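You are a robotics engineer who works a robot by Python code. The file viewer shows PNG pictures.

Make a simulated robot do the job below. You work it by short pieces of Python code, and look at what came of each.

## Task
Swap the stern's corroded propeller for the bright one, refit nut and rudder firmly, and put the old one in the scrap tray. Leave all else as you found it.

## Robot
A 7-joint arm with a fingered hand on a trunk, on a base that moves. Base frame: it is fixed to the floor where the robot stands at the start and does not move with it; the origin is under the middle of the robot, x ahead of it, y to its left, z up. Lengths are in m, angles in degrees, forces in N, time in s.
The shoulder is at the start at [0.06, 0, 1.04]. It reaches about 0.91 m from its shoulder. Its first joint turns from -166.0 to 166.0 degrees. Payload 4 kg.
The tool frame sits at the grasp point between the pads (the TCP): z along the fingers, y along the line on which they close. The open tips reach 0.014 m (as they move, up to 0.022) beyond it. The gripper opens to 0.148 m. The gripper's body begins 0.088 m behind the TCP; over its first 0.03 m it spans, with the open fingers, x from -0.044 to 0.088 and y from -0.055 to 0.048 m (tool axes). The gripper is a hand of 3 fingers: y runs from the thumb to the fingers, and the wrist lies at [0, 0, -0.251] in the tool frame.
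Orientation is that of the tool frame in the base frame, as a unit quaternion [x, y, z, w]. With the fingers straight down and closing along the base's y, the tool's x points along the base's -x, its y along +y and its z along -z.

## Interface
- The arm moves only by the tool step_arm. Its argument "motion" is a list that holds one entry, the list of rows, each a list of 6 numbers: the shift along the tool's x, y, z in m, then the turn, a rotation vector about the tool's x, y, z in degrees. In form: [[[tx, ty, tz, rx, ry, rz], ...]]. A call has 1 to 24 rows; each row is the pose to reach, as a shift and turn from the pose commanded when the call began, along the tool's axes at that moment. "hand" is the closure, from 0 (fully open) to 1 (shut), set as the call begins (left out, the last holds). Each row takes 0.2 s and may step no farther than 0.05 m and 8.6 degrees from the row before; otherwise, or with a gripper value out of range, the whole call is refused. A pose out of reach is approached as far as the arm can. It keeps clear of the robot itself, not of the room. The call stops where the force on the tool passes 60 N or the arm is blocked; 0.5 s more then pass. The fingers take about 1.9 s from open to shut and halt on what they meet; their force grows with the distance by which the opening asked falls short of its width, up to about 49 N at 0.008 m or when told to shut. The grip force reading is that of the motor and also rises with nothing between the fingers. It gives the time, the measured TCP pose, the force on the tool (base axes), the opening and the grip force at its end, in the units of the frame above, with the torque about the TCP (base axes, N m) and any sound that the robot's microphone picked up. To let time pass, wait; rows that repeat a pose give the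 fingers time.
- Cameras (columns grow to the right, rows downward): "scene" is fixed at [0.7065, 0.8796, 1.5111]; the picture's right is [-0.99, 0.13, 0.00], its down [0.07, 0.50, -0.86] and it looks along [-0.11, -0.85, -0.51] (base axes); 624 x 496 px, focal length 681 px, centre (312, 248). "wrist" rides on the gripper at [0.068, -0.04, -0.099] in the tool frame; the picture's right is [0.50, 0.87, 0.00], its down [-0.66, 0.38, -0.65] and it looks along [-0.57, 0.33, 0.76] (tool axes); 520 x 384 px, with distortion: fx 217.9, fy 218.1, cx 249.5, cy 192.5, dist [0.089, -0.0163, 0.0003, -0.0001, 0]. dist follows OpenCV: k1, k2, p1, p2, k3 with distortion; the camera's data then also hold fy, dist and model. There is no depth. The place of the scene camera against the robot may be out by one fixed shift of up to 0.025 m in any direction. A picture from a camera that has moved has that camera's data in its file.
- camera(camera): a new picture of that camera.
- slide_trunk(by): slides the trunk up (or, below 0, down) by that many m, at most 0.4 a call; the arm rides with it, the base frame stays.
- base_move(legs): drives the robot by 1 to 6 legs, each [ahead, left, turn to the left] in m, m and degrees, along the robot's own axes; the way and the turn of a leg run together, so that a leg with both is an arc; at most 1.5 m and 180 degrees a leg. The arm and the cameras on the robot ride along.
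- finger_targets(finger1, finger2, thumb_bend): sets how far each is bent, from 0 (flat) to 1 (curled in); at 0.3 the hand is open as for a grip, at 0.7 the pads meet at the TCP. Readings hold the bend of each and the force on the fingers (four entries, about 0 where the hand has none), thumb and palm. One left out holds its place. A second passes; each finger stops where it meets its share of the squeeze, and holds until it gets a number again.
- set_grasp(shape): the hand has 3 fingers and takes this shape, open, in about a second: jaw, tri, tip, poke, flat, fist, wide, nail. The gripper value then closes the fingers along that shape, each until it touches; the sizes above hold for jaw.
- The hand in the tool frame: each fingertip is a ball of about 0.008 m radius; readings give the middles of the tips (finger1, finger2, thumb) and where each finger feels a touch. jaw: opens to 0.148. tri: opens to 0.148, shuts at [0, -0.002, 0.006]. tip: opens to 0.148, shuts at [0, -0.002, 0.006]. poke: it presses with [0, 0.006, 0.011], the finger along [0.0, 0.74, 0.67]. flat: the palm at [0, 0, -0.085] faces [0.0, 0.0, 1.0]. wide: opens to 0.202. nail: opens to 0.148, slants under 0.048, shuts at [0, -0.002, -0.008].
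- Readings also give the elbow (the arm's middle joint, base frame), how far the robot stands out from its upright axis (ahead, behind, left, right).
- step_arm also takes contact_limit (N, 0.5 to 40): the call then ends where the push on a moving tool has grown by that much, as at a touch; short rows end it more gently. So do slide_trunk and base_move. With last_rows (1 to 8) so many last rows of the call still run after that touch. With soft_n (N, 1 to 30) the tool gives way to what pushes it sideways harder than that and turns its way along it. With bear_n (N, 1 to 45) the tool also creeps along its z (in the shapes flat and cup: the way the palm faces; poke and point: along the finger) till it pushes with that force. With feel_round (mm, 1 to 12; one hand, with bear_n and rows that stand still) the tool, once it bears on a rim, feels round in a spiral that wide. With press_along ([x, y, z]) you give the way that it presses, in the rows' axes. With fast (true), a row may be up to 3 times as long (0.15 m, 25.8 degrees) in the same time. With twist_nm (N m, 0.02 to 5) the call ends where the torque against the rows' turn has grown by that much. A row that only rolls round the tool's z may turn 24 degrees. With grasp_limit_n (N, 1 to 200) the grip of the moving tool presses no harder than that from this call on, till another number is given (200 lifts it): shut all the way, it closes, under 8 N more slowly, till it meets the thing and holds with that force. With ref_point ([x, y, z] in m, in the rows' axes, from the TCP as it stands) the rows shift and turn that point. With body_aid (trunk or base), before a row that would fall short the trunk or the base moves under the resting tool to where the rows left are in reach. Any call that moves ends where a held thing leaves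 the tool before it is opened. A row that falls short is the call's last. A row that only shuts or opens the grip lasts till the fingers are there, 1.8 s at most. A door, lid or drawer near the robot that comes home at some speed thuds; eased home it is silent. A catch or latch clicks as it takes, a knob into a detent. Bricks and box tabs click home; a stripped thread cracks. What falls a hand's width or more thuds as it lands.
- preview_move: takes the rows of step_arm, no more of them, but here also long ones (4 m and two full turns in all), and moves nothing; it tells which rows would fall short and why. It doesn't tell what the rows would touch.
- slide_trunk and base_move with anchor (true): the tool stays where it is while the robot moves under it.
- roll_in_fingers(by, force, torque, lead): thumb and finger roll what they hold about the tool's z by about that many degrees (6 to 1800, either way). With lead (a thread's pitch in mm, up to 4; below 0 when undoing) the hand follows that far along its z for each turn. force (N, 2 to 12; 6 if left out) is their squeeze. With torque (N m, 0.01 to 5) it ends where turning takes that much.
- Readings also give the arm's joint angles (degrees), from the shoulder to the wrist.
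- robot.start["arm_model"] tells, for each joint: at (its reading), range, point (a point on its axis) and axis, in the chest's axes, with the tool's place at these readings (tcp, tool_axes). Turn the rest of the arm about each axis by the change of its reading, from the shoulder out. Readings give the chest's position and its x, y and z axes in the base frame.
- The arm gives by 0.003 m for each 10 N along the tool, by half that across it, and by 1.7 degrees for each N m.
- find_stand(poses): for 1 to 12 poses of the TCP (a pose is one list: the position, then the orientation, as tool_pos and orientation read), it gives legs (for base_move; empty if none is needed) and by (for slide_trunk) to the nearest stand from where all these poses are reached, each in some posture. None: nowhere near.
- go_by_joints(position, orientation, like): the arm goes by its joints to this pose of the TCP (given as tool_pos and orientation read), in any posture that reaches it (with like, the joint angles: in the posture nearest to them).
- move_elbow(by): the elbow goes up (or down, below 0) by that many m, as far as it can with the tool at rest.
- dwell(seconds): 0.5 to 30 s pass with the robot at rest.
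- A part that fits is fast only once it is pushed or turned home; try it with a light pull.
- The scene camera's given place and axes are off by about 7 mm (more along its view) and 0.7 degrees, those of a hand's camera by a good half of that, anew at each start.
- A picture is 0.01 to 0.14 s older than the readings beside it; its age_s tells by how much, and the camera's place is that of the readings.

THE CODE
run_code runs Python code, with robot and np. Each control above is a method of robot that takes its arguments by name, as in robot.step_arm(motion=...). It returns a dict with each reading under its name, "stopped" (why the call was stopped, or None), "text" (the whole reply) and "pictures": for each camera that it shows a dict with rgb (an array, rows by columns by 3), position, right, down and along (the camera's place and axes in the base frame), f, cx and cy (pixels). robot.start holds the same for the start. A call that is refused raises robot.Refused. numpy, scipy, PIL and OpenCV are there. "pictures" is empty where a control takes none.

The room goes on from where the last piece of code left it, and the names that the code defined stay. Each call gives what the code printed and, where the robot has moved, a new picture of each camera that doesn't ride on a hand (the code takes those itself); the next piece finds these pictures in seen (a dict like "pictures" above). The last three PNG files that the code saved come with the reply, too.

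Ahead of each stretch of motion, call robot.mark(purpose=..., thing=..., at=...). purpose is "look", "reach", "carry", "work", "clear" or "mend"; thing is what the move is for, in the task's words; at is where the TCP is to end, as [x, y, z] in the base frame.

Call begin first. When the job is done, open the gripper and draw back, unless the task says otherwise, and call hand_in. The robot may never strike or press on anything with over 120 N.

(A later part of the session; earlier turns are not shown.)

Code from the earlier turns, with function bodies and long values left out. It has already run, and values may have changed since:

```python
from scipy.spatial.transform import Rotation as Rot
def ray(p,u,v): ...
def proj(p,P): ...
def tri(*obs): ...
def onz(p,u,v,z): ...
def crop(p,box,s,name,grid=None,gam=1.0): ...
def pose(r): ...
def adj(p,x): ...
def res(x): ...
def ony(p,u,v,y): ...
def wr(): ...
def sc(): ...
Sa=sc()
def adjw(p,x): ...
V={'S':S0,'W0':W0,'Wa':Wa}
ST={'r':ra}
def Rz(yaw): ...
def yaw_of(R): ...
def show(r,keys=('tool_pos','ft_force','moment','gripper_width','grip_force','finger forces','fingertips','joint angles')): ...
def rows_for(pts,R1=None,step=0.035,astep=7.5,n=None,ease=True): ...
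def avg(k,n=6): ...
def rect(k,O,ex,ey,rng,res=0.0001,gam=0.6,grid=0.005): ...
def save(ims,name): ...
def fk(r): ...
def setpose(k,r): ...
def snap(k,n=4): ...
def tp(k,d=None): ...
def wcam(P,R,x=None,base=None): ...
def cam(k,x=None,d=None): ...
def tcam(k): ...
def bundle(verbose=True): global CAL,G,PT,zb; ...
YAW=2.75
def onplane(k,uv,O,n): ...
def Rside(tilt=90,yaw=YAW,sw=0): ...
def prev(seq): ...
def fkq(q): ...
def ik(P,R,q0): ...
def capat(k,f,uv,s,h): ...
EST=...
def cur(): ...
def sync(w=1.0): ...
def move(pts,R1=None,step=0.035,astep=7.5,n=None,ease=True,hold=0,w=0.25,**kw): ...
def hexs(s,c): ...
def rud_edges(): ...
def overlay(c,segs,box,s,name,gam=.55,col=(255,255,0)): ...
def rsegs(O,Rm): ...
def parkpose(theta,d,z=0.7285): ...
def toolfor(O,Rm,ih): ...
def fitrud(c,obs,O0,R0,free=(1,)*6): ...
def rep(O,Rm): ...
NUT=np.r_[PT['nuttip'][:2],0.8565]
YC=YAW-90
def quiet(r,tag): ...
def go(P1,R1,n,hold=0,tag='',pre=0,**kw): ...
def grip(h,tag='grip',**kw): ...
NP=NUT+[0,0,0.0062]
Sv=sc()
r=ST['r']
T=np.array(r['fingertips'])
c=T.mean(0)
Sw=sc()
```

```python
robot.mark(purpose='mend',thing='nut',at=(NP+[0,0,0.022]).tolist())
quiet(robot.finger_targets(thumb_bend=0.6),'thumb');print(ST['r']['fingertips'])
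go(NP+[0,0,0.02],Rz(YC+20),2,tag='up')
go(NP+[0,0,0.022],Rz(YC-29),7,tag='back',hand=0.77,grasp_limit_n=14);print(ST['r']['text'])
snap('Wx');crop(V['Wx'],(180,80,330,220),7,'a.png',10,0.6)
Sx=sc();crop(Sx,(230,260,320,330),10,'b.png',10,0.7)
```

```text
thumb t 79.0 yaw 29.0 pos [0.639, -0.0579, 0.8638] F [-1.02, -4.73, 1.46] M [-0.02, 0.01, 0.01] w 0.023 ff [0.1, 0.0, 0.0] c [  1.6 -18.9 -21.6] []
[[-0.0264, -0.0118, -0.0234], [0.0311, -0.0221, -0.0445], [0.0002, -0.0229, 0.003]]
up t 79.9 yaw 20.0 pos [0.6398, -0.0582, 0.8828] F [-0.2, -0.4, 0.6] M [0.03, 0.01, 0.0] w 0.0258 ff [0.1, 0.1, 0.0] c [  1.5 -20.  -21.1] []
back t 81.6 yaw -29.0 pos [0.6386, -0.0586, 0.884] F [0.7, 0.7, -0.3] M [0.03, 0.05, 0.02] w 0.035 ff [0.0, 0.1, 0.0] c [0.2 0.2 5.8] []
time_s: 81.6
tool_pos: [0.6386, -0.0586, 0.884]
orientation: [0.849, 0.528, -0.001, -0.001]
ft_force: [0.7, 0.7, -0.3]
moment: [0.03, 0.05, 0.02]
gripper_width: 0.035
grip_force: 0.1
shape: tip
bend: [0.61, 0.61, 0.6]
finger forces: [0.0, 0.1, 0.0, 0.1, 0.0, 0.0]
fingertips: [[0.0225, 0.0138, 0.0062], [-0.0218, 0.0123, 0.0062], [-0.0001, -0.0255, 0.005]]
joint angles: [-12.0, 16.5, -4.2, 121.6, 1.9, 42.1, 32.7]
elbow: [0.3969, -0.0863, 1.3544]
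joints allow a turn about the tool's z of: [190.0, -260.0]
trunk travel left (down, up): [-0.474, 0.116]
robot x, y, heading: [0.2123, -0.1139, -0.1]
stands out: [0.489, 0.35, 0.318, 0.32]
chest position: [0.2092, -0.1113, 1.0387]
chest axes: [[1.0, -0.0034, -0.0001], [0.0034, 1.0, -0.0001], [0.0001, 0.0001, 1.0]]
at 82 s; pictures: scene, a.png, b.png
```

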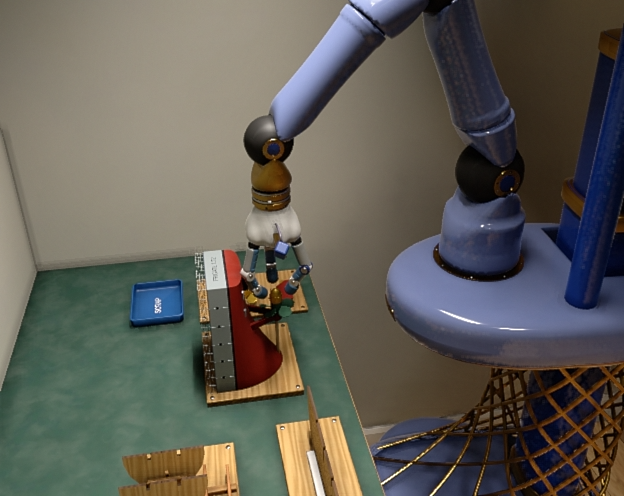

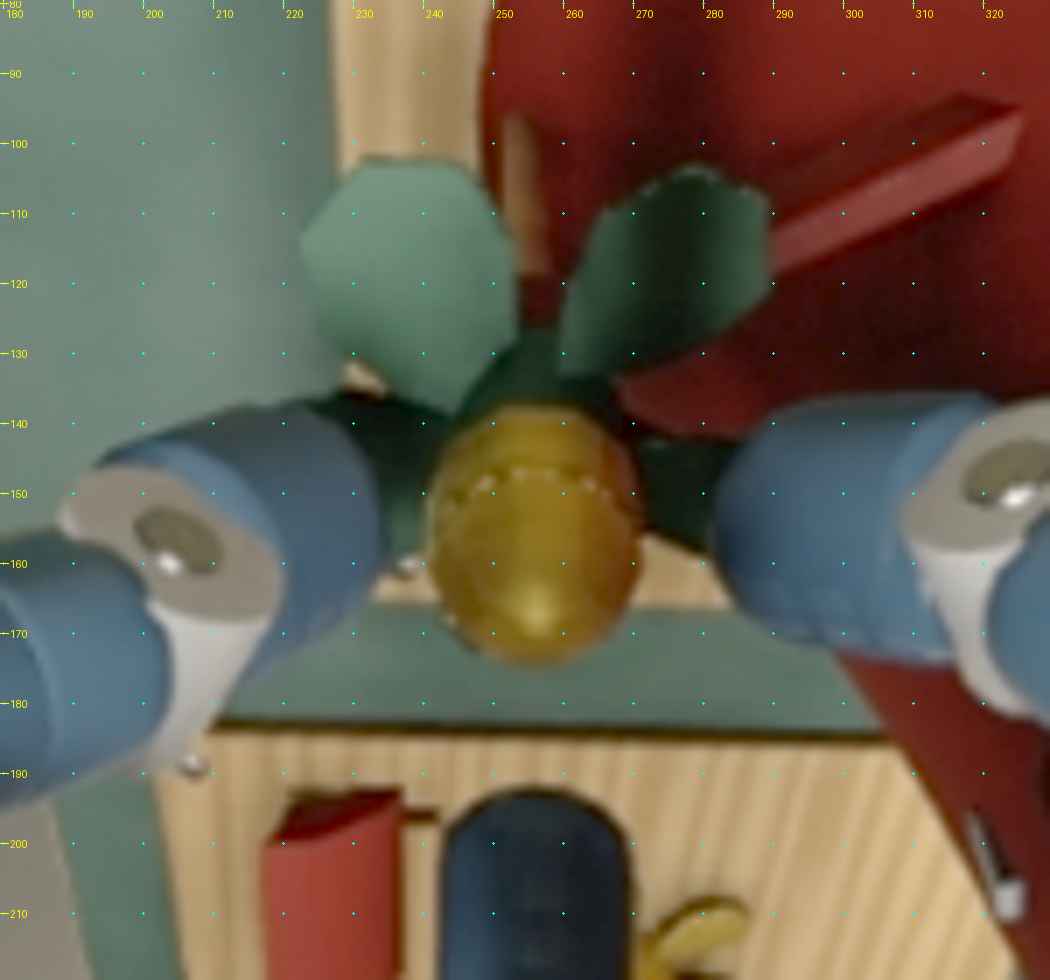

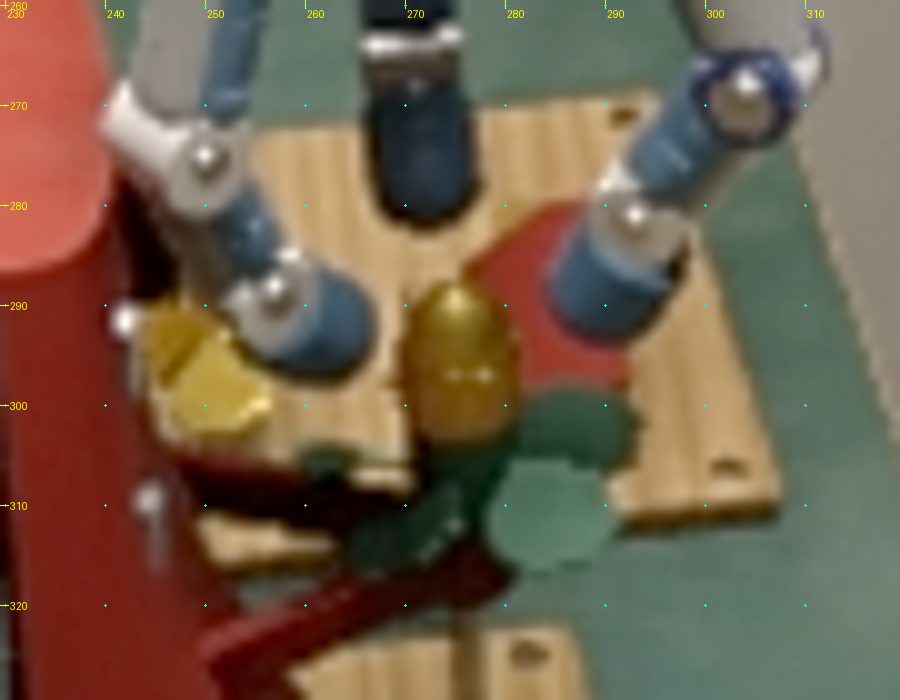

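```python
robot.mark(purpose='work',thing='nut',at=NP.tolist())
EST['P']=EST['P']*.6+.4*tp('Wx')[0]
go(NP,Rz(YC-29),3,tag='down',hand=0.8)
grip(0.915,grasp_limit_n=24);print(ST['r']['fingertips'])
for a in(-9,11,29):
    r=go(NP,Rz(YC+a),3,hold=1,tag='turn',twist_nm=0.35);print('   ',r['fingertips'],r['grip_force'])
    if r['stopped']:break
```

```text
down t 82.7 yaw -28.9 pos [0.6378, -0.0581, 0.8635] F [0.9, -0.8, 0.1] M [0.03, -0.02, 0.0] w 0.0279 ff [0.0, 0.1, 0.0] c [ 0.2 -0.5  6.4] []
grip t 83.9 yaw -28.9 pos [0.638, -0.0578, 0.8624] F [-0.36, -0.76, 0.12] M [0.03, -0.01, 0.02] w 0.0184 ff [14.0, 14.4, 14.1] c [-0.1  0.4  6.1] []
[[0.0138, 0.008, 0.0057], [-0.0137, 0.0079, 0.0066], [-0.0003, -0.0147, 0.006]]
turn t 85.2 yaw -9.2 pos [0.6378, -0.0573, 0.8621] F [-1.1, -0.4, 0.5] M [-0.03, -0.02, -0.15] w 0.0183 ff [18.1, 22.0, 20.0] c [-1.2 -0.6  5.1] []
    [[0.012, 0.0084, 0.0044], [-0.0153, 0.0046, 0.0048], [-0.0003, -0.0147, 0.006]] 23.8
turn t 86.5 yaw 11.1 pos [0.6352, -0.0581, 0.8595] F [-8.0, -3.9, -0.1] M [-0.09, -0.01, -0.05] w 0.0171 ff [18.8, 18.7, 23.7] c [ 3.2 -0.5  0.7] []
    [[0.0091, -0.0087, -0.0021], [0.0004, 0.0191, 0.0011], [0.0, -0.012, 0.0032]] 24.1
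turn t 87.8 yaw 29.2 pos [0.6338, -0.0588, 0.8613] F [-9.0, -2.5, 0.2] M [-0.01, -0.05, -0.02] w 0.0161 ff [21.0, 27.7, 20.2] c [ 2.4 -0.5  1.2] []
    [[0.008, -0.008, -0.0012], [-0.0009, 0.0184, 0.0016], [0.0, -0.012, 0.0032]] 21.9
at 88 s; pictures: scene
```

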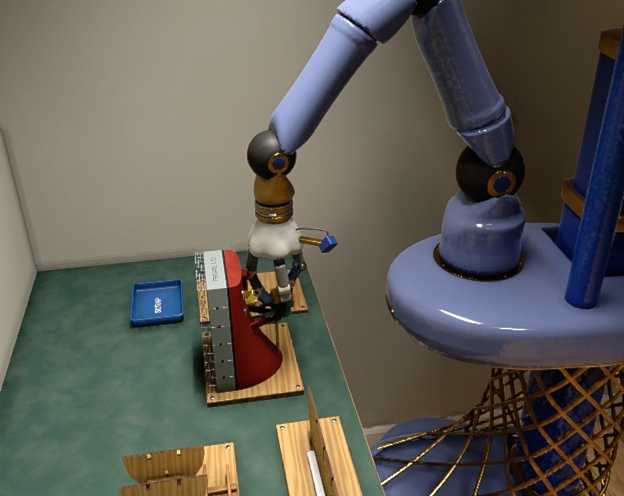

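```python
robot.mark(purpose='work',thing='nut',at=NP.tolist())
grip(0.78,'open',grasp_limit_n=6);print(ST['r']['fingertips'])
go(NP,Rz(YC-27),4,tag='back',hand=0.82);print(ST['r']['fingertips'])
snap('Wy')
grip(0.9,grasp_limit_n=6);print(ST['r']['fingertips'])
r=go(NP+[0,0,0.0002],Rz(YC+29),4,tag='turn',twist_nm=0.2);print(ST['r']['fingertips'])
snap('Wz');crop(V['Wz'],(180,100,330,240),7,'a.png',10,0.6);crop(V['Wy'],(180,100,330,240),7,'b.png',10,0.6)
```

```text
open t 90.1 yaw 29.4 pos [0.6337, -0.0599, 0.8608] F [-1.61, -0.72, -0.09] M [-0.04, -0.02, 0.01] w 0.032 ff [0.0, 0.0, 0.2] c [0.1 0.5 5.6] []
[[0.0227, 0.0119, 0.0057], [-0.0222, 0.0131, 0.0058], [-0.0001, -0.0235, 0.0054]]
back t 91.4 yaw -27.0 pos [0.6392, -0.0566, 0.8645] F [-0.4, -0.4, -0.3] M [-0.02, 0.01, 0.0] w 0.0256 ff [0.1, 0.1, 0.0] c [-0.   0.4  5.8] []
[[0.0195, 0.0107, 0.0059], [-0.0188, 0.011, 0.0056], [-0.0008, -0.0206, 0.006]]
grip t 92.5 yaw -26.7 pos [0.6392, -0.0568, 0.864] F [0.07, -0.34, 0.05] M [-0.02, 0.0, -0.03] w 0.0205 ff [2.7, 3.6, 2.9] c [-0.1 -0.   5.3] []
[[0.0139, 0.0078, 0.006], [-0.0147, 0.009, 0.0059], [0.0005, -0.0169, 0.004]]
turn t 93.8 yaw 29.2 pos [0.6369, -0.0576, 0.8641] F [-0.4, -0.4, 0.4] M [0.0, 0.02, 0.02] w 0.0195 ff [3.3, 4.7, 4.8] c [-0.4 -0.4  5.9] []
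[[0.0139, 0.0078, 0.006], [-0.0151, 0.0076, 0.0062], [0.0, -0.0166, 0.0055]]
at 94 s; pictures: scene, a.png, b.png
```

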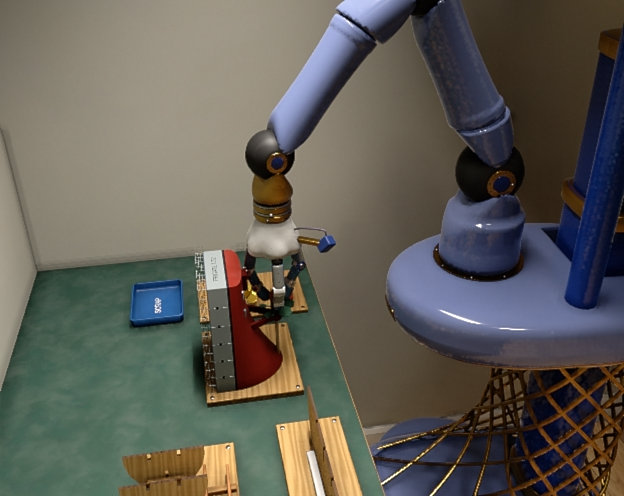

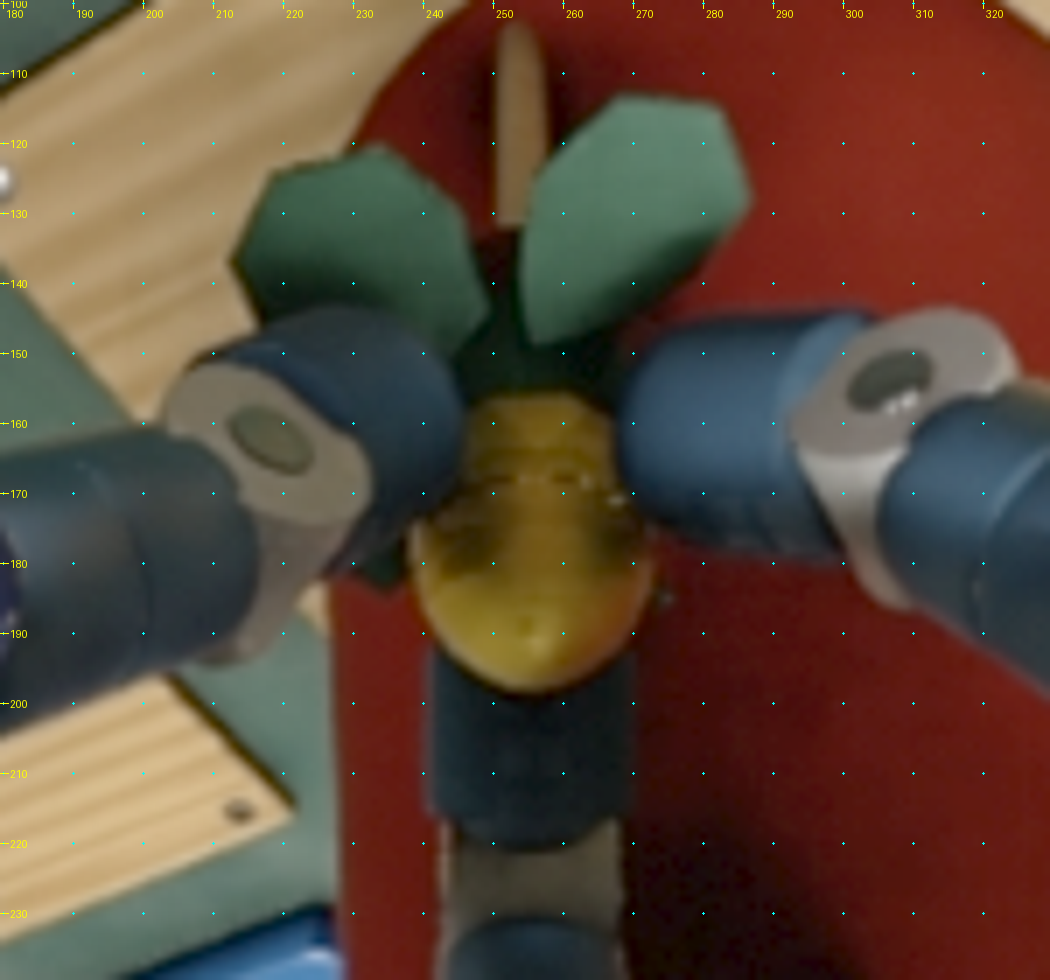

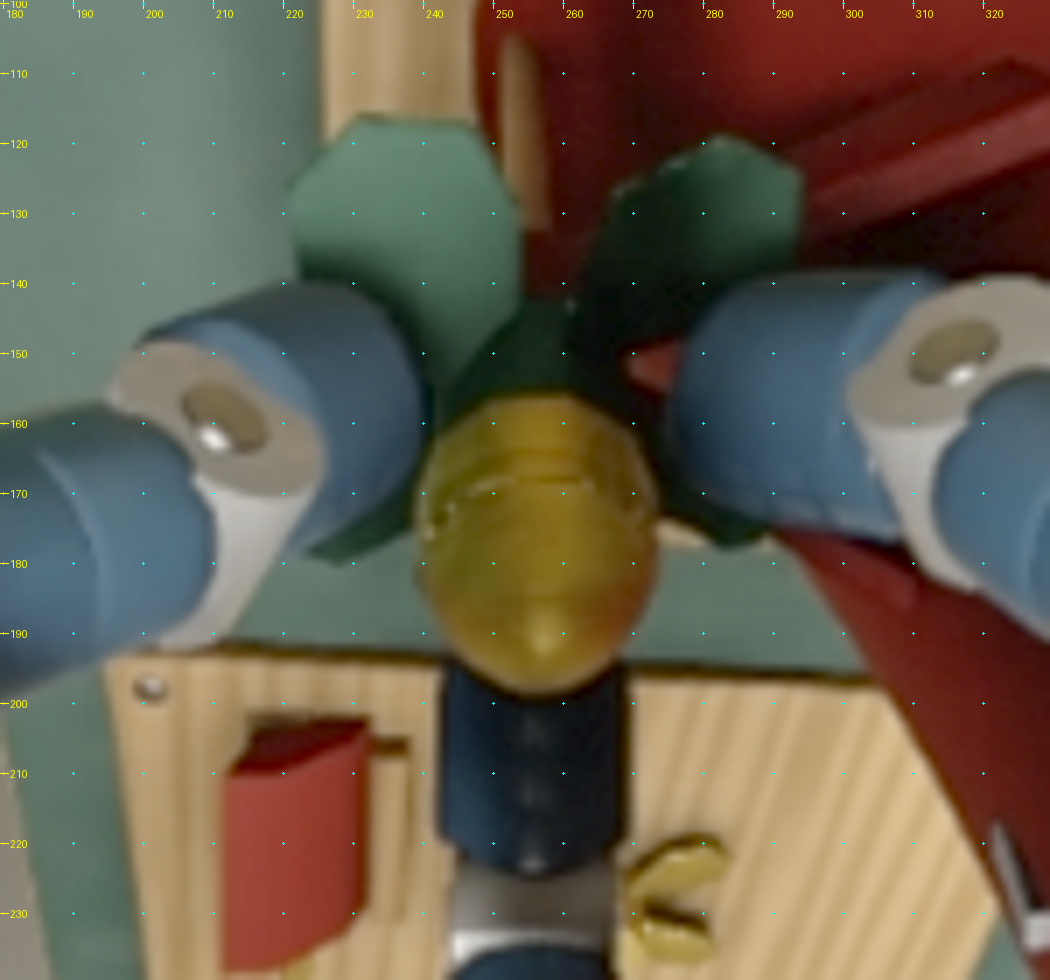

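```python
NZ=NP.copy();NZ[2]+=0.0003;NS=1
def unscrew(n,pull=0.0013,adv=0.00022):
    global NS
    for i in range(n):
        go(NZ,Rz(YC-28),4,pre=1,tag='back',hand=0.83)
        r=go(NZ+[0,0,pull],Rz(YC+30),4,pre=1,hold=2,tag='turn',hand=0.9,grasp_limit_n=7,twist_nm=0.2)
        NS+=1;NZ[2]+=adv
        if r['stopped']: break
robot.mark(purpose='work',thing='nut',at=(NZ+[0,0,0.001]).tolist())
unscrew(3)
snap('WA');crop(V['WA'],(180,100,330,240),7,'a.png',10,0.6)
```

```text
back t 95.7 yaw -28.2 pos [0.6368, -0.0577, 0.8639] F [-0.1, 0.2, -0.4] M [0.03, -0.01, 0.0] w 0.0239 ff [0.0, 0.0, 0.0] c [-0.3  0.3  5.6] []
turn t 97.7 yaw 30.3 pos [0.6373, -0.0567, 0.865] F [-0.52, -2.2, -3.02] M [-0.01, 0.01, 0.0] w 0.0199 ff [4.2, 5.5, 4.8] c [-0.9  0.   5.1] []
back t 99.5 yaw -28.1 pos [0.6389, -0.0574, 0.8637] F [0.2, 0.4, 0.4] M [0.02, -0.02, -0.01] w 0.0249 ff [0.0, 0.0, 0.0] c [-0.2 -0.4  5.6] []
turn t 101.5 yaw 30.3 pos [0.6379, -0.058, 0.8643] F [-0.43, -2.1, -1.41] M [0.0, 0.01, 0.0] w 0.0178 ff [4.3, 6.1, 6.4] c [-0.8 -0.8  5.5] []
back t 103.7 yaw -28.1 pos [0.6375, -0.0581, 0.863] F [-0.6, 0.1, -0.2] M [-0.02, -0.03, -0.01] w 0.024 ff [0.0, 0.0, 0.0] c [-0.4 -0.1  5.4] []
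turn t 105.7 yaw 30.4 pos [0.638, -0.058, 0.864] F [-2.74, -1.3, -0.45] M [-0.05, 0.02, -0.03] w 0.0186 ff [4.4, 5.0, 5.9] c [-0.5 -0.1  5.4] []
at 106 s; pictures: scene, a.png
```

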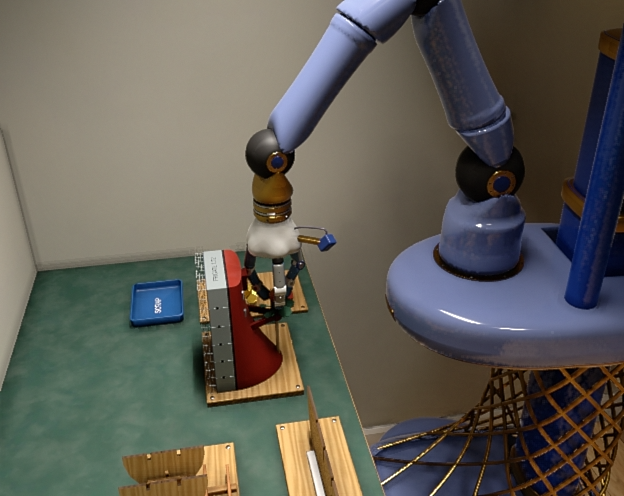

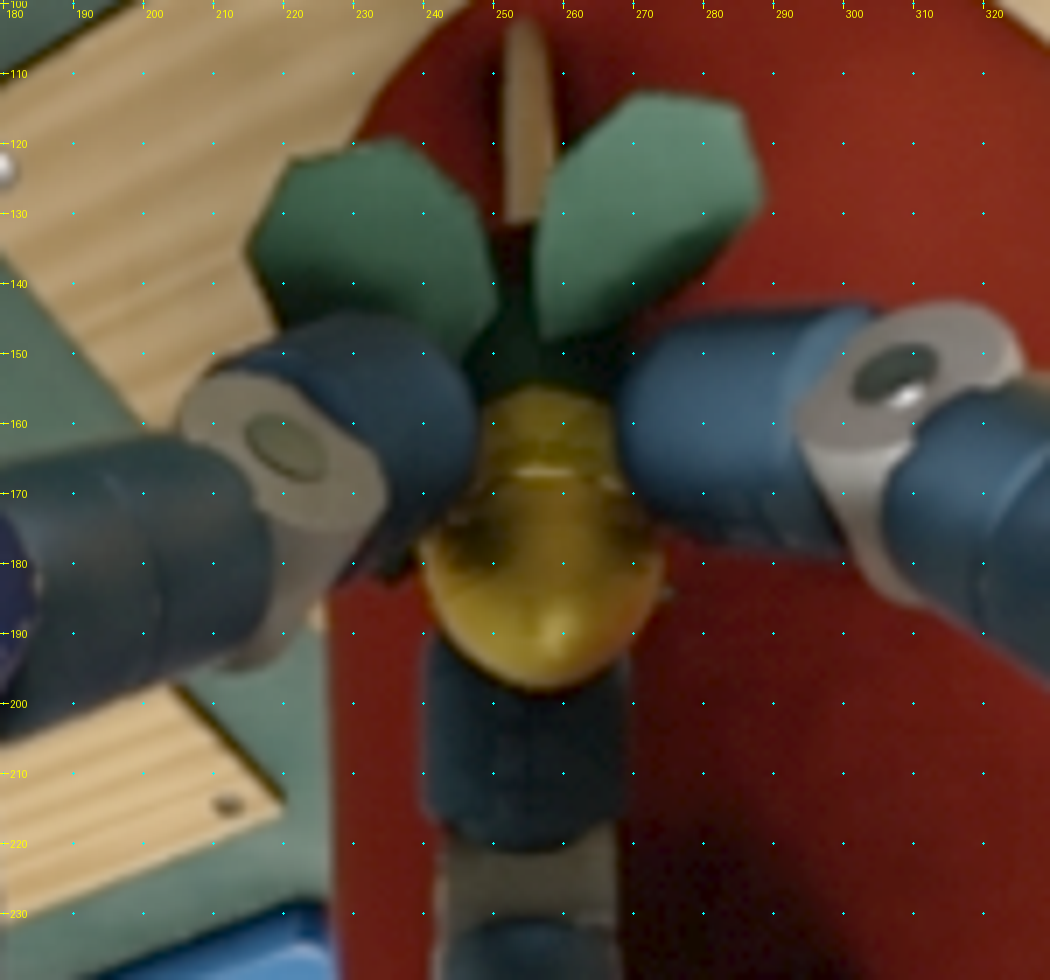

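```python
from scipy.ndimage import map_coordinates
def prof(k,u,v0,v1,f,w=3):
    a=V[k]['rgb'].astype(float);g=f(a);vs=np.arange(v0,v1,.05)
    p=np.mean([map_coordinates(g,[vs,np.full_like(vs,u+du)],order=3) for du in np.arange(-w,w+.1,1)],0)
    h=(p[:20].mean()+p[-20:].mean())/2;i=np.where(np.diff(np.sign(p-h)))[0];return vs[i].round(2)
for k,u in(('Wu',255.5),('Wv',256.5),('Wz',255),('WA',256.7)):
    lum=lambda a:a@[.3,.59,.11]
    print(k,'nut bottom',prof(k,u,151,160,lum),'nut top',prof(k,u,193,203,lum,2),'shaft end',prof(k,u-1.3,126,137,lum,1))
```

```text
Wu nut bottom [156.55] nut top [197.95] shaft end [132.2]
Wv nut bottom [153.65] nut top [195.6] shaft end [130.25]
Wz nut bottom [156.3] nut top [197.4] shaft end [131.55]
WA nut bottom [155.5] nut top [197.1] shaft end [130.7]
at 106 s; pictures: none, as the robot has not moved
```

```python
def nutrise(k):
    lum=lambda a:a@[.3,.59,.11]
    a=prof(k,256,192,204,lum,2);b=prof(k,255,124,137,lum,1)
    return a,b,(a[-1]-b[0]) if len(a) and len(b) else None
def unscrew(n,pull=0.002,adv=0.00016):
    global NS
    for i in range(n):
        go(NZ,Rz(YC-28),4,pre=1,tag='back',hand=0.83)
        r=go(NZ+[0,0,pull],Rz(YC+30),4,pre=1,hold=2,tag='turn',hand=0.9,grasp_limit_n=7,twist_nm=0.2)
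        NS+=1;NZ[2]+=adv
        snap('WB',2);m=nutrise('WB');print('   stroke',NS,m)
        F=np.array(r['mean force'])
        if r['stopped'] or np.linalg.norm(F)<0.9 or 'heard' in r['text']: break
NZ[2]-=0.0002
unscrew(4)
crop(V['WB'],(180,100,330,240),7,'a.png',10,0.6)
```

```text
back t 107.7 yaw -27.9 pos [0.6382, -0.057, 0.8642] F [-0.3, 0.2, 0.0] M [0.0, 0.0, 0.0] w 0.0244 ff [0.1, 0.0, 0.0] c [0.2 0.3 6. ] []
turn t 110.0 yaw 30.0 pos [0.6377, -0.0569, 0.8648] F [-0.04, -1.26, -1.05] M [-0.04, 0.01, -0.02] w 0.0193 ff [3.1, 3.5, 4.4] c [-0.4 -0.1  5.8] []
   stroke 5 (array([195.45]), array([129.2]), np.float64(66.25))
back t 112.0 yaw -28.1 pos [0.6383, -0.0566, 0.8648] F [0.2, 0.1, 0.6] M [-0.01, 0.0, -0.03] w 0.0236 ff [0.0, 0.0, 0.1] c [-0.3 -0.1  6.1] []
turn t 114.0 yaw 30.5 pos [0.6378, -0.0589, 0.8644] F [-0.81, -1.58, -5.04] M [0.01, 0.02, -0.05] w 0.0185 ff [4.4, 5.7, 4.7] c [-0.5 -0.4  5.1] []
   stroke 6 (array([196.55]), array([130.6]), np.float64(65.95000000000002))
back t 116.9 yaw -28.1 pos [0.6395, -0.0568, 0.8634] F [-0.7, -0.6, 0.1] M [0.02, -0.01, 0.01] w 0.0242 ff [0.1, 0.0, 0.0] c [-0.4  0.5  5.9] []
turn t 118.9 yaw 30.3 pos [0.6377, -0.0574, 0.8646] F [-0.23, -1.2, -2.68] M [-0.01, 0.0, -0.04] w 0.0208 ff [3.2, 4.7, 4.8] c [-0.4 -0.3  5.2] []
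   stroke 7 (array([196.15]), array([129.6]), np.float64(66.55000000000001))
back t 120.8 yaw -28.3 pos [0.6376, -0.0566, 0.8648] F [0.0, 0.0, 0.3] M [0.02, -0.02, 0.03] w 0.0238 ff [0.1, 0.5, 0.1] c [-0.9  0.7  4.9] []
turn t 122.6 yaw 30.1 pos [0.6361, -0.0582, 0.8644] F [-0.83, -1.36, -2.05] M [-0.02, -0.02, -0.05] w 0.0204 ff [4.3, 4.8, 4.7] c [-0.6  0.   4.9] []
   stroke 8 (array([197.]), array([130.65]), np.float64(66.35))
at 123 s; pictures: scene, a.png
```

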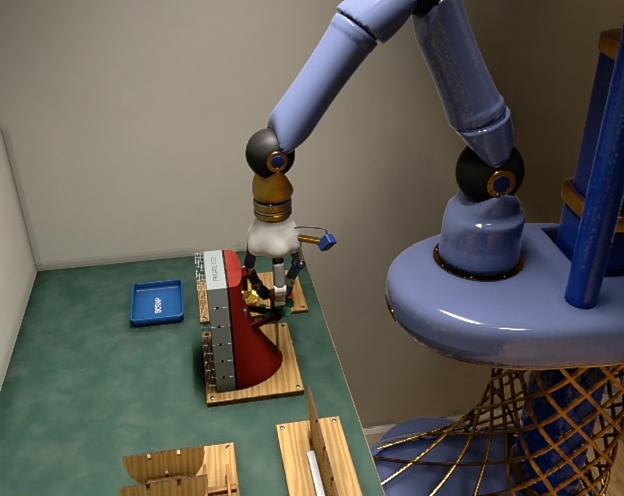

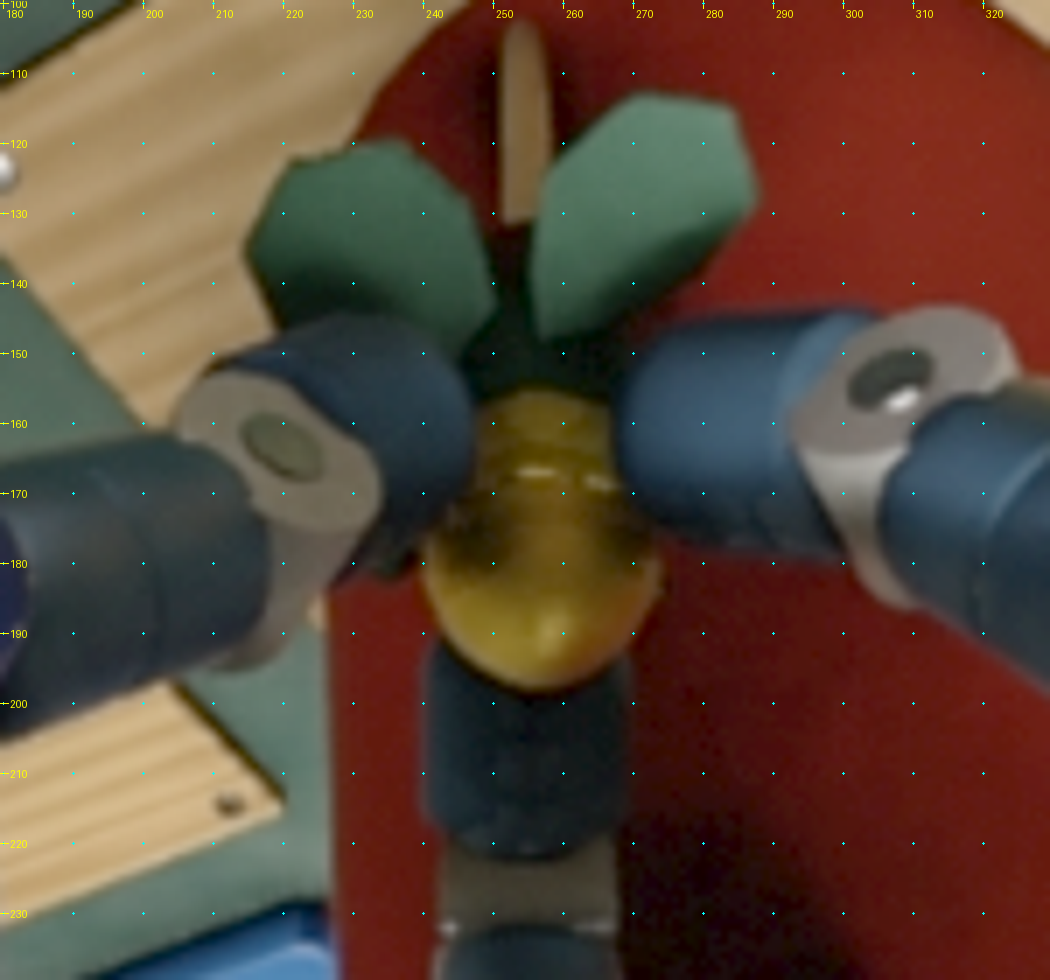

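```python
print(ST['r']['fingertips'],ST['r']['touch'])
go(NZ,Rz(YC-28),4,pre=1,tag='back',hand=0.83)
def scavg(n=8):
    p=sc();p['rgb']=np.mean([sc()['rgb'].astype(float) for i in range(n)],0).round().astype(np.uint8);return p
SB=scavg();snap('WC')
a=[np.array(crop(s,(260,280,292,320),14,'a.png',10,0.7)) for s in(Sa,Sx,SB)];save(a,'a.png')
grip(0.905,grasp_limit_n=12);print(ST['r']['fingertips'])
for a in(1,30):
    r=go(NZ+[0,0,0.0003],Rz(YC+a),3,hold=2,tag='turn',twist_nm=0.25);print('   ',r['fingertips'],r['grip_force'])
snap('WD');print(nutrise('WD'))
crop(V['WD'],(180,100,330,240),7,'b.png',10,0.6)
```

```text
[[0.0144, 0.0077, 0.0043], [-0.0162, 0.008, 0.0046], [-0.0001, -0.0156, 0.0057]] [[0.0075, 0.0059, 0.0056], [-0.0102, 0.0058, 0.0044], [0.0002, -0.0098, 0.0048]]
back t 124.7 yaw -28.2 pos [0.6393, -0.056, 0.8649] F [-0.1, -0.1, 1.0] M [-0.03, 0.02, 0.02] w 0.0248 ff [0.0, 0.7, 0.0] c [-0.5  0.3  5. ] []
grip t 125.8 yaw -27.9 pos [0.6389, -0.0574, 0.8634] F [-0.1, -0.15, 0.24] M [-0.01, 0.03, -0.01] w 0.0195 ff [4.7, 6.2, 5.7] c [-0.7 -0.1  5.3] []
[[0.0128, 0.0074, 0.0056], [-0.0148, 0.0089, 0.0054], [-0.0001, -0.0166, 0.0049]]
turn t 127.6 yaw 1.1 pos [0.6386, -0.0577, 0.8636] F [-0.38, 0.74, 0.05] M [0.01, -0.04, -0.04] w 0.0196 ff [4.5, 6.4, 7.2] c [-0.5 -0.2  5. ] []
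    [[0.0134, 0.0072, 0.0048], [-0.0148, 0.0089, 0.0054], [-0.0001, -0.0166, 0.0049]] 8.2
turn t 129.1 yaw 30.1 pos [0.6378, -0.0581, 0.8647] F [-0.6, -0.38, -1.82] M [0.02, 0.05, -0.02] w 0.02 ff [5.3, 7.4, 8.6] c [-0.4 -0.7  5.2] []
    [[0.0139, 0.0062, 0.0061], [-0.015, 0.0082, 0.0045], [-0.0001, -0.0166, 0.0049]] 12.1
(array([196.5]), array([129.85]), np.float64(66.65))
at 129 s; pictures: scene, a.png, b.png
```

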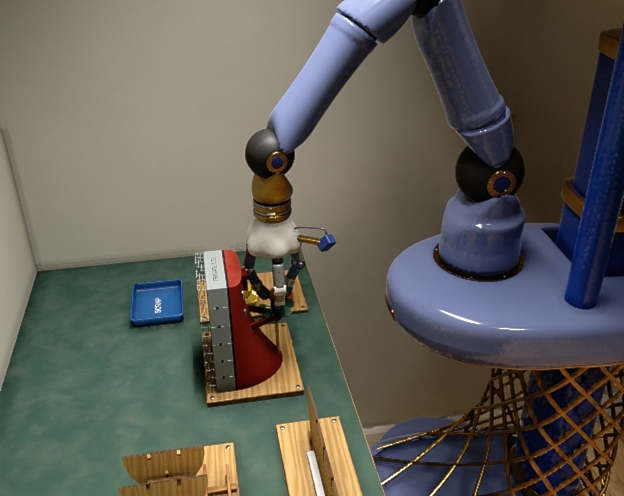

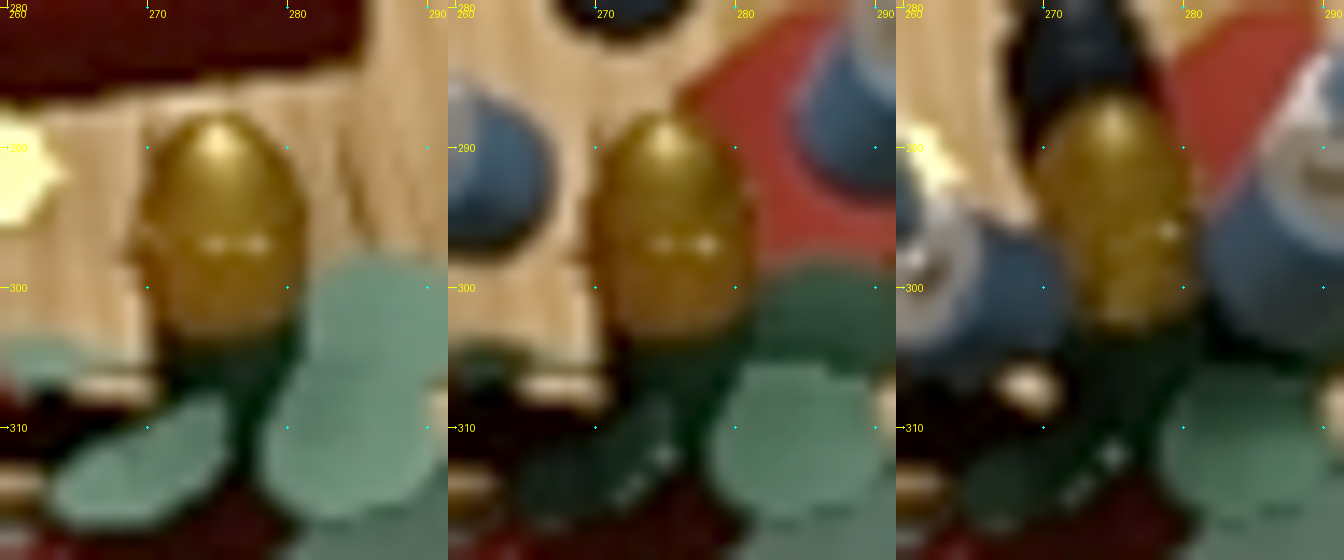

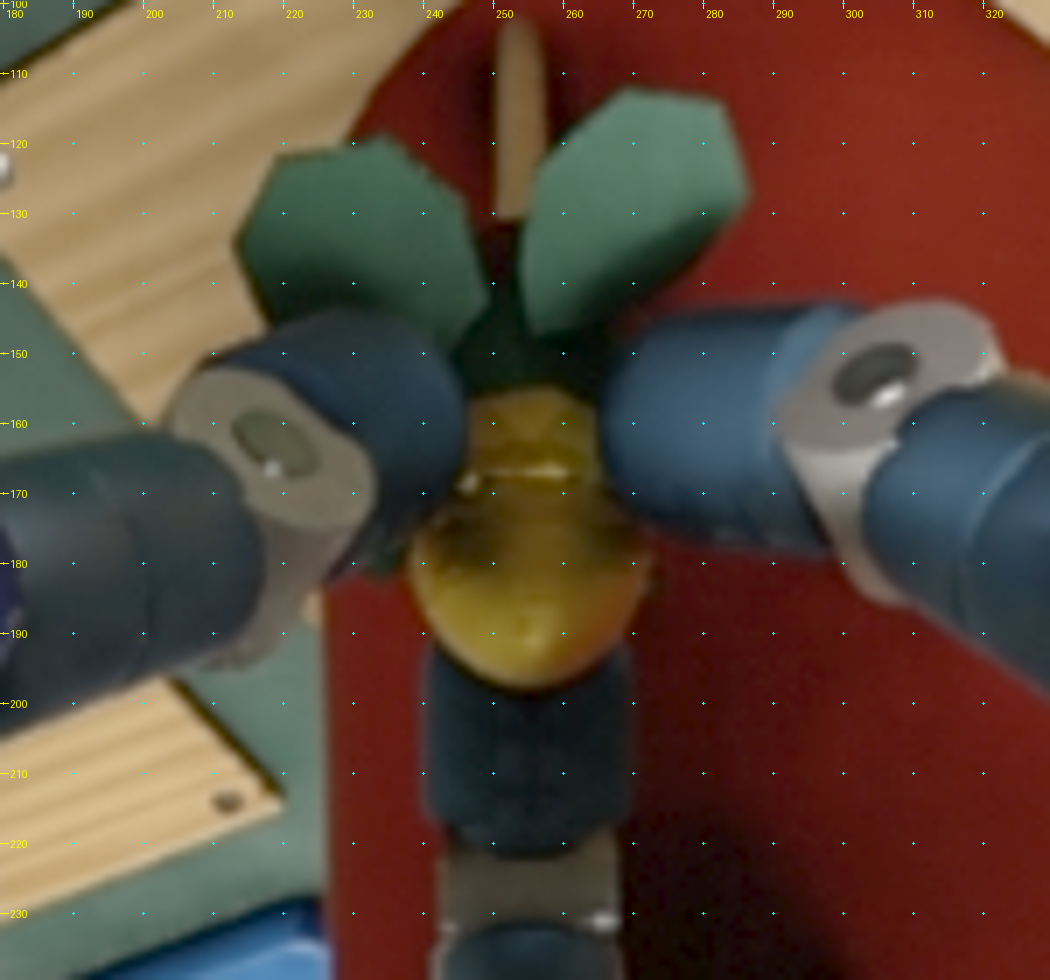

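```python
NS+=1;NZ[2]+=0.0004
def unscrew(n,pull=0.002,adv=0.00017):
    global NS
    for i in range(n):
        go(NZ,Rz(YC-28),4,pre=1,tag='back',hand=0.82)
        r=go(NZ+[0,0,pull],Rz(YC+30),4,pre=1,hold=2,tag='turn',hand=0.9,grasp_limit_n=9,twist_nm=0.2)
        NS+=1;NZ[2]+=adv
        snap('WB',2);m=nutrise('WB');print('   stroke',NS,m)
        F=np.array(r['mean force'])
        if r['stopped'] or np.linalg.norm(F)<0.9 or 'heard' in r['text']: break
robot.mark(purpose='work',thing='nut',at=(NZ+[0,0,0.002]).tolist())
unscrew(5)
crop(V['WB'],(180,100,330,240),7,'a.png',10,0.6)
```

```text
back t 131.1 yaw -28.2 pos [0.6388, -0.0569, 0.8646] F [0.4, -0.1, 0.2] M [-0.01, -0.03, 0.02] w 0.0271 ff [0.0, 0.1, 0.1] c [-0.3 -0.3  5.7] []
turn t 133.0 yaw 30.1 pos [0.6386, -0.0592, 0.866] F [-1.01, -1.33, -3.85] M [0.0, 0.03, 0.0] w 0.0208 ff [5.3, 6.9, 6.3] c [-0.5 -0.4  4.8] []
   stroke 10 (array([195.45]), array([129.4]), np.float64(66.04999999999998))
back t 135.1 yaw -27.8 pos [0.6375, -0.0577, 0.8662] F [-0.7, 1.4, 0.1] M [0.0, 0.02, -0.04] w 0.0277 ff [0.0, 0.0, 0.0] c [-0.3  0.3  5.3] []
turn t 137.2 yaw 30.0 pos [0.6383, -0.0583, 0.8662] F [0.45, -1.13, -2.84] M [-0.01, 0.06, -0.02] w 0.0208 ff [4.7, 6.8, 5.7] c [-0.2 -0.1  4.8] []
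   stroke 11 (array([195.25]), array([129.05]), np.float64(66.19999999999999))
back t 139.3 yaw -27.9 pos [0.6384, -0.057, 0.8664] F [-0.1, -0.6, -0.9] M [-0.02, -0.01, 0.01] w 0.0273 ff [0.0, 0.0, 0.1] c [ 0.3 -0.6  5.7] []
turn t 141.3 yaw 30.2 pos [0.6387, -0.0571, 0.8683] F [-0.49, -1.22, -3.1] M [-0.02, 0.01, -0.05] w 0.021 ff [5.3, 6.9, 5.2] c [-0.8 -0.4  4.8] []
   stroke 12 (array([195.1]), array([129.]), np.float64(66.1))
back t 143.4 yaw -28.1 pos [0.6381, -0.0575, 0.8678] F [0.3, -0.3, 0.5] M [0.02, 0.0, 0.0] w 0.0274 ff [0.0, 0.0, 0.1] c [-0.6  0.1  6.4] []
turn t 145.4 yaw 30.3 pos [0.638, -0.0575, 0.8683] F [-1.05, -0.56, -0.54] M [0.0, -0.02, -0.03] w 0.0209 ff [3.6, 4.3, 4.3] c [-1.  -0.4  5.1] []
   stroke 13 (array([195.45]), array([125.6 , 126.75, 129.  ]), np.float64(69.85))
back t 147.5 yaw -28.1 pos [0.6379, -0.0571, 0.8676] F [-0.7, 0.7, -0.8] M [0.0, -0.02, 0.02] w 0.0277 ff [0.0, 0.0, 0.0] c [-0.1  0.   5.3] []
turn t 149.5 yaw 30.5 pos [0.638, -0.0578, 0.8675] F [-2.38, -2.35, -1.95] M [-0.03, 0.01, -0.03] w 0.0219 ff [4.6, 6.7, 6.0] c [-1.  -0.8  4.4] []
   stroke 14 (array([195.7]), array([128.95]), np.float64(66.75))
at 150 s; pictures: scene, a.png
```

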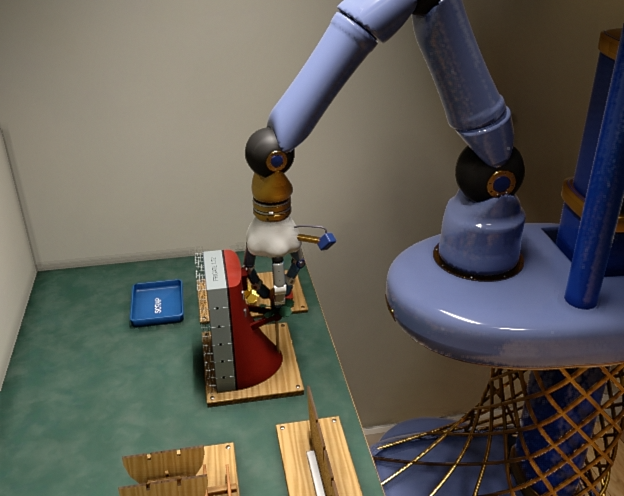

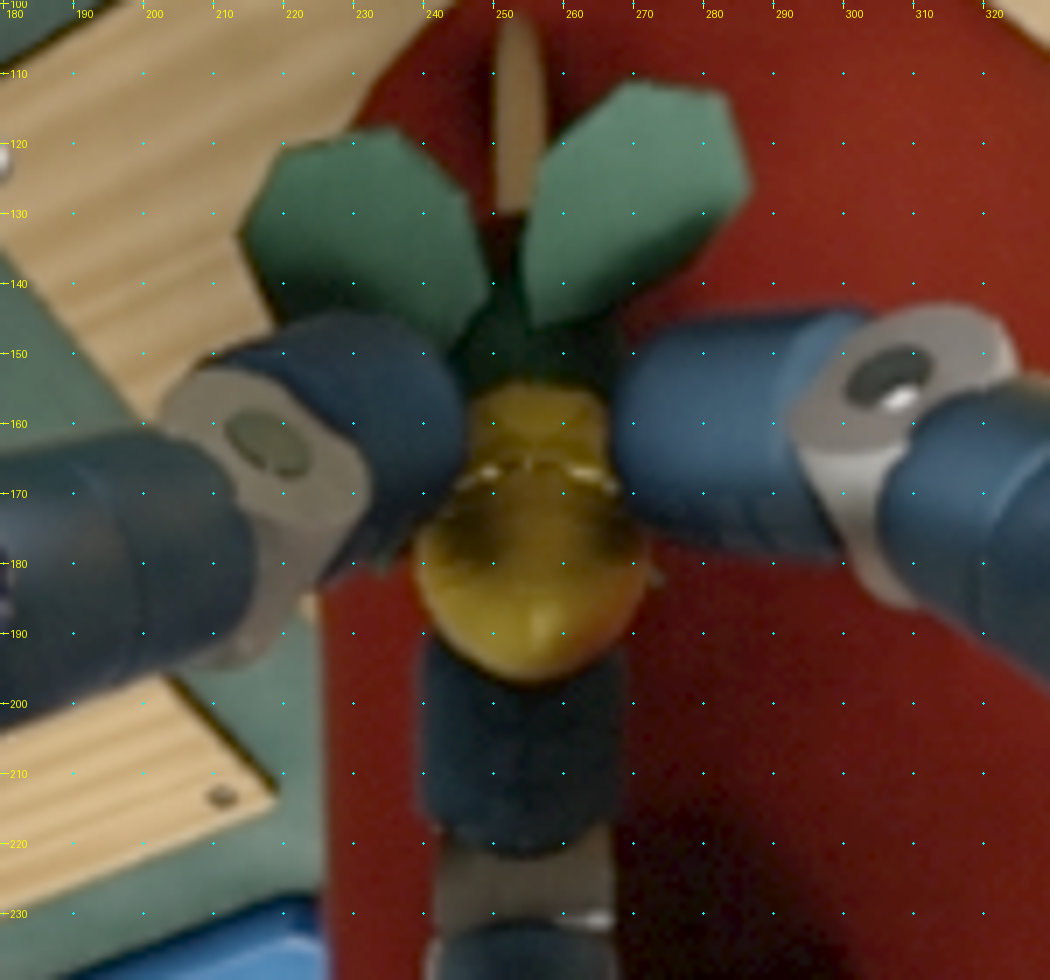

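```python
NZ[2]-=0.0004
robot.mark(purpose='work',thing='nut',at=(NZ+[0,0,0.002]).tolist())
unscrew(5)
crop(V['WB'],(180,100,330,240),7,'a.png',10,0.6)
```

```text
back t 151.3 yaw -27.9 pos [0.6383, -0.0578, 0.8681] F [-0.6, -0.1, -0.8] M [0.01, -0.05, 0.01] w 0.025 ff [0.2, 0.4, 0.0] c [-0.4 -0.7  5.1] []
turn t 153.4 yaw 30.0 pos [0.6376, -0.0574, 0.8665] F [-0.53, -0.32, -1.27] M [0.01, 0.01, -0.02] w 0.0225 ff [4.0, 5.1, 4.8] c [-0.3 -0.6  4.5] []
   stroke 15 (array([195.25]), array([128.3]), np.float64(66.94999999999999))
back t 155.3 yaw -28.1 pos [0.6378, -0.0564, 0.8666] F [-0.2, 0.1, 0.0] M [-0.01, 0.01, 0.01] w 0.0254 ff [0.5, 0.3, 0.0] c [-1.  -0.4  5.4] []
turn t 157.3 yaw 30.0 pos [0.6375, -0.0581, 0.8671] F [-2.39, -1.13, -4.76] M [-0.01, 0.01, 0.0] w 0.0198 ff [5.8, 6.3, 6.9] c [-0.6 -0.7  4.8] []
   stroke 16 (array([195.6]), array([129.05]), np.float64(66.54999999999998))
back t 160.1 yaw -27.9 pos [0.6383, -0.0577, 0.8674] F [0.3, -1.3, -0.3] M [0.0, -0.02, 0.01] w 0.0274 ff [0.1, 0.0, 0.0] c [0.4 0.2 5.3] []
turn t 162.0 yaw 30.3 pos [0.638, -0.0579, 0.8675] F [-0.07, -1.02, -3.0] M [0.01, -0.04, -0.02] w 0.02 ff [5.5, 6.8, 6.6] c [-0.9  0.2  5.8] []
   stroke 17 (array([195.15]), array([128.35]), np.float64(66.80000000000001))
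back t 164.1 yaw -28.3 pos [0.638, -0.0574, 0.8672] F [0.6, -0.7, 0.3] M [0.0, 0.0, -0.02] w 0.0265 ff [0.0, 0.1, 0.0] c [0.3 0.  5.8] []
turn t 166.0 yaw 30.4 pos [0.6377, -0.0576, 0.8676] F [-1.02, -2.71, -0.72] M [-0.05, 0.0, -0.04] w 0.0202 ff [4.8, 6.8, 6.0] c [-0.6 -0.8  4.9] []
   stroke 18 (array([195.5]), array([128.45]), np.float64(67.05000000000001))
back t 168.1 yaw -28.2 pos [0.6382, -0.0561, 0.8676] F [-0.2, -0.6, 0.4] M [-0.02, -0.01, 0.01] w 0.0261 ff [0.1, 0.1, 0.0] c [-0.1 -0.5  5.9] []
turn t 170.1 yaw 30.0 pos [0.6377, -0.0563, 0.8668] F [-1.41, -1.25, -3.12] M [0.0, -0.01, 0.01] w 0.0209 ff [4.4, 5.8, 6.7] c [-1.4 -0.8  4.7] []
   stroke 19 (array([195.55]), array([128.6]), np.float64(66.95000000000002))
at 170 s; pictures: scene, a.png
```

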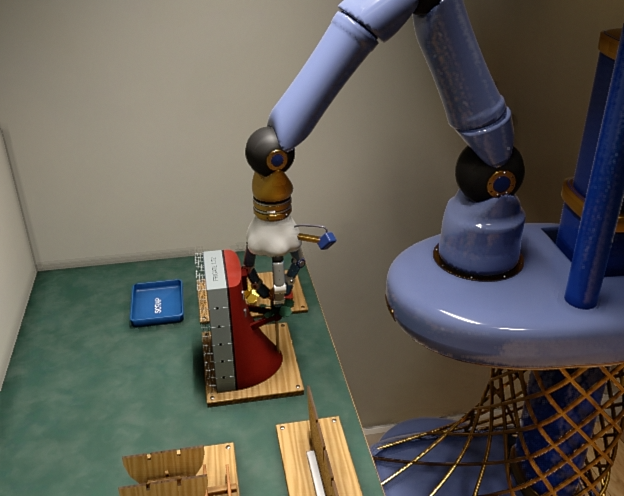

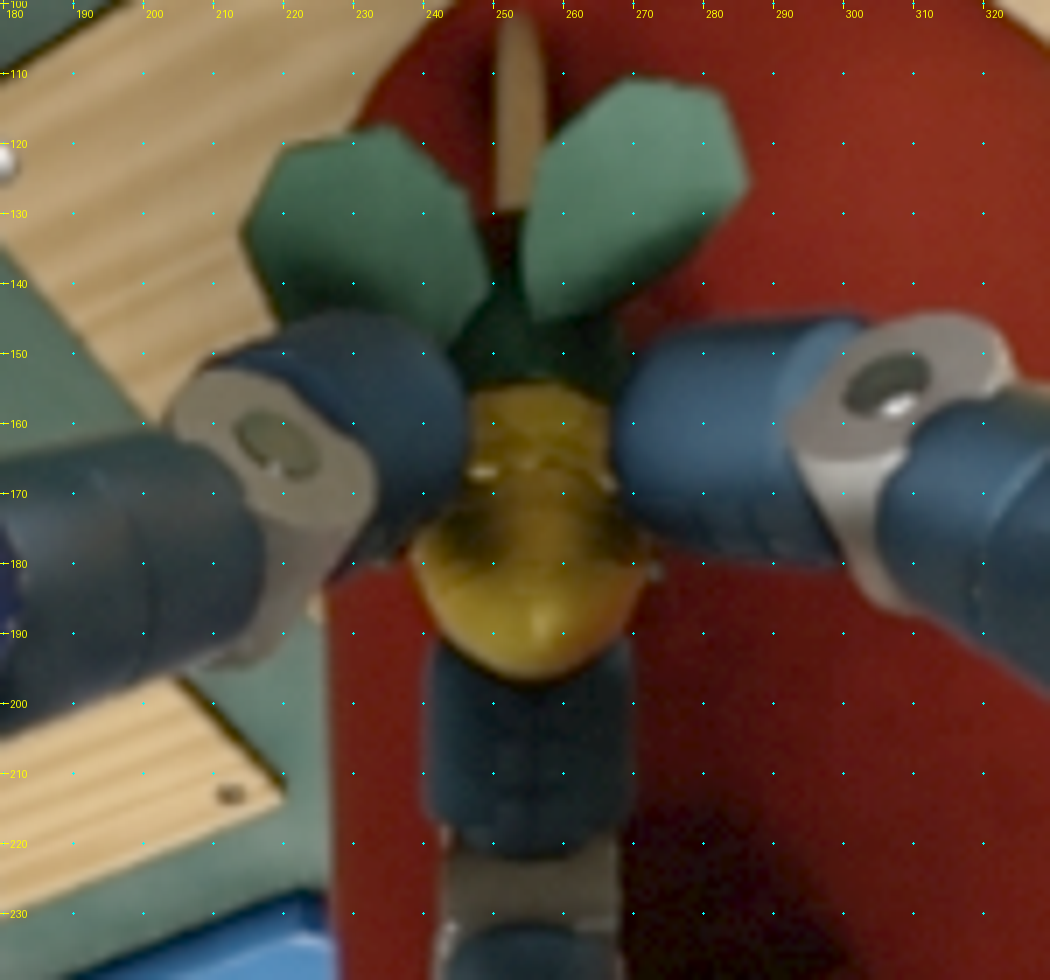

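```python
go(NZ,Rz(YC-28),4,pre=1,tag='back',hand=0.82)
SC=scavg();snap('WE')
a=[np.array(crop(s,(260,278,292,318),14,'a.png',10,0.7)) for s in(Sx,SB,SC)];save(a,'a.png')
for s in(Sx,SB,SC):
    V['Stmp']=s;red=lambda a:a[...,0]
    print(prof('Stmp',275.3,297,308,red,1),prof('Stmp',275,281,291,lambda a:a[...,1]-a[...,2],0.5))
for k in('Wy','WC','WE'):
    lum=lambda a:a@[.3,.59,.11]
    print(k,V[k]['P'].round(4),prof(k,256,150,160,lum),prof(k,256,193,204,lum,2),prof(k,255,126,137,lum,1))
crop(V['WE'],(180,100,330,240),7,'b.png',10,0.6)
```

```text
back t 172.2 yaw -28.3 pos [0.6382, -0.0563, 0.8671] F [-0.4, -0.1, -0.1] M [0.0, 0.02, -0.03] w 0.0256 ff [0.1, 0.1, 0.1] c [ 0.3 -0.4  6. ] []
[303.25] [283.4  285.35 287.  ]
[302.6] [286.75]
[301.8] [285.85]
Wy [ 0.6396 -0.0568  0.8638] [156.45] [197.95] [132.15]
WC [ 0.639  -0.0563  0.8651] [156.25] [197.6] [131.5]
WE [ 0.6384 -0.057   0.8666] [156.05] [197.15] [129.9]
at 172 s; pictures: scene, a.png, b.png
```

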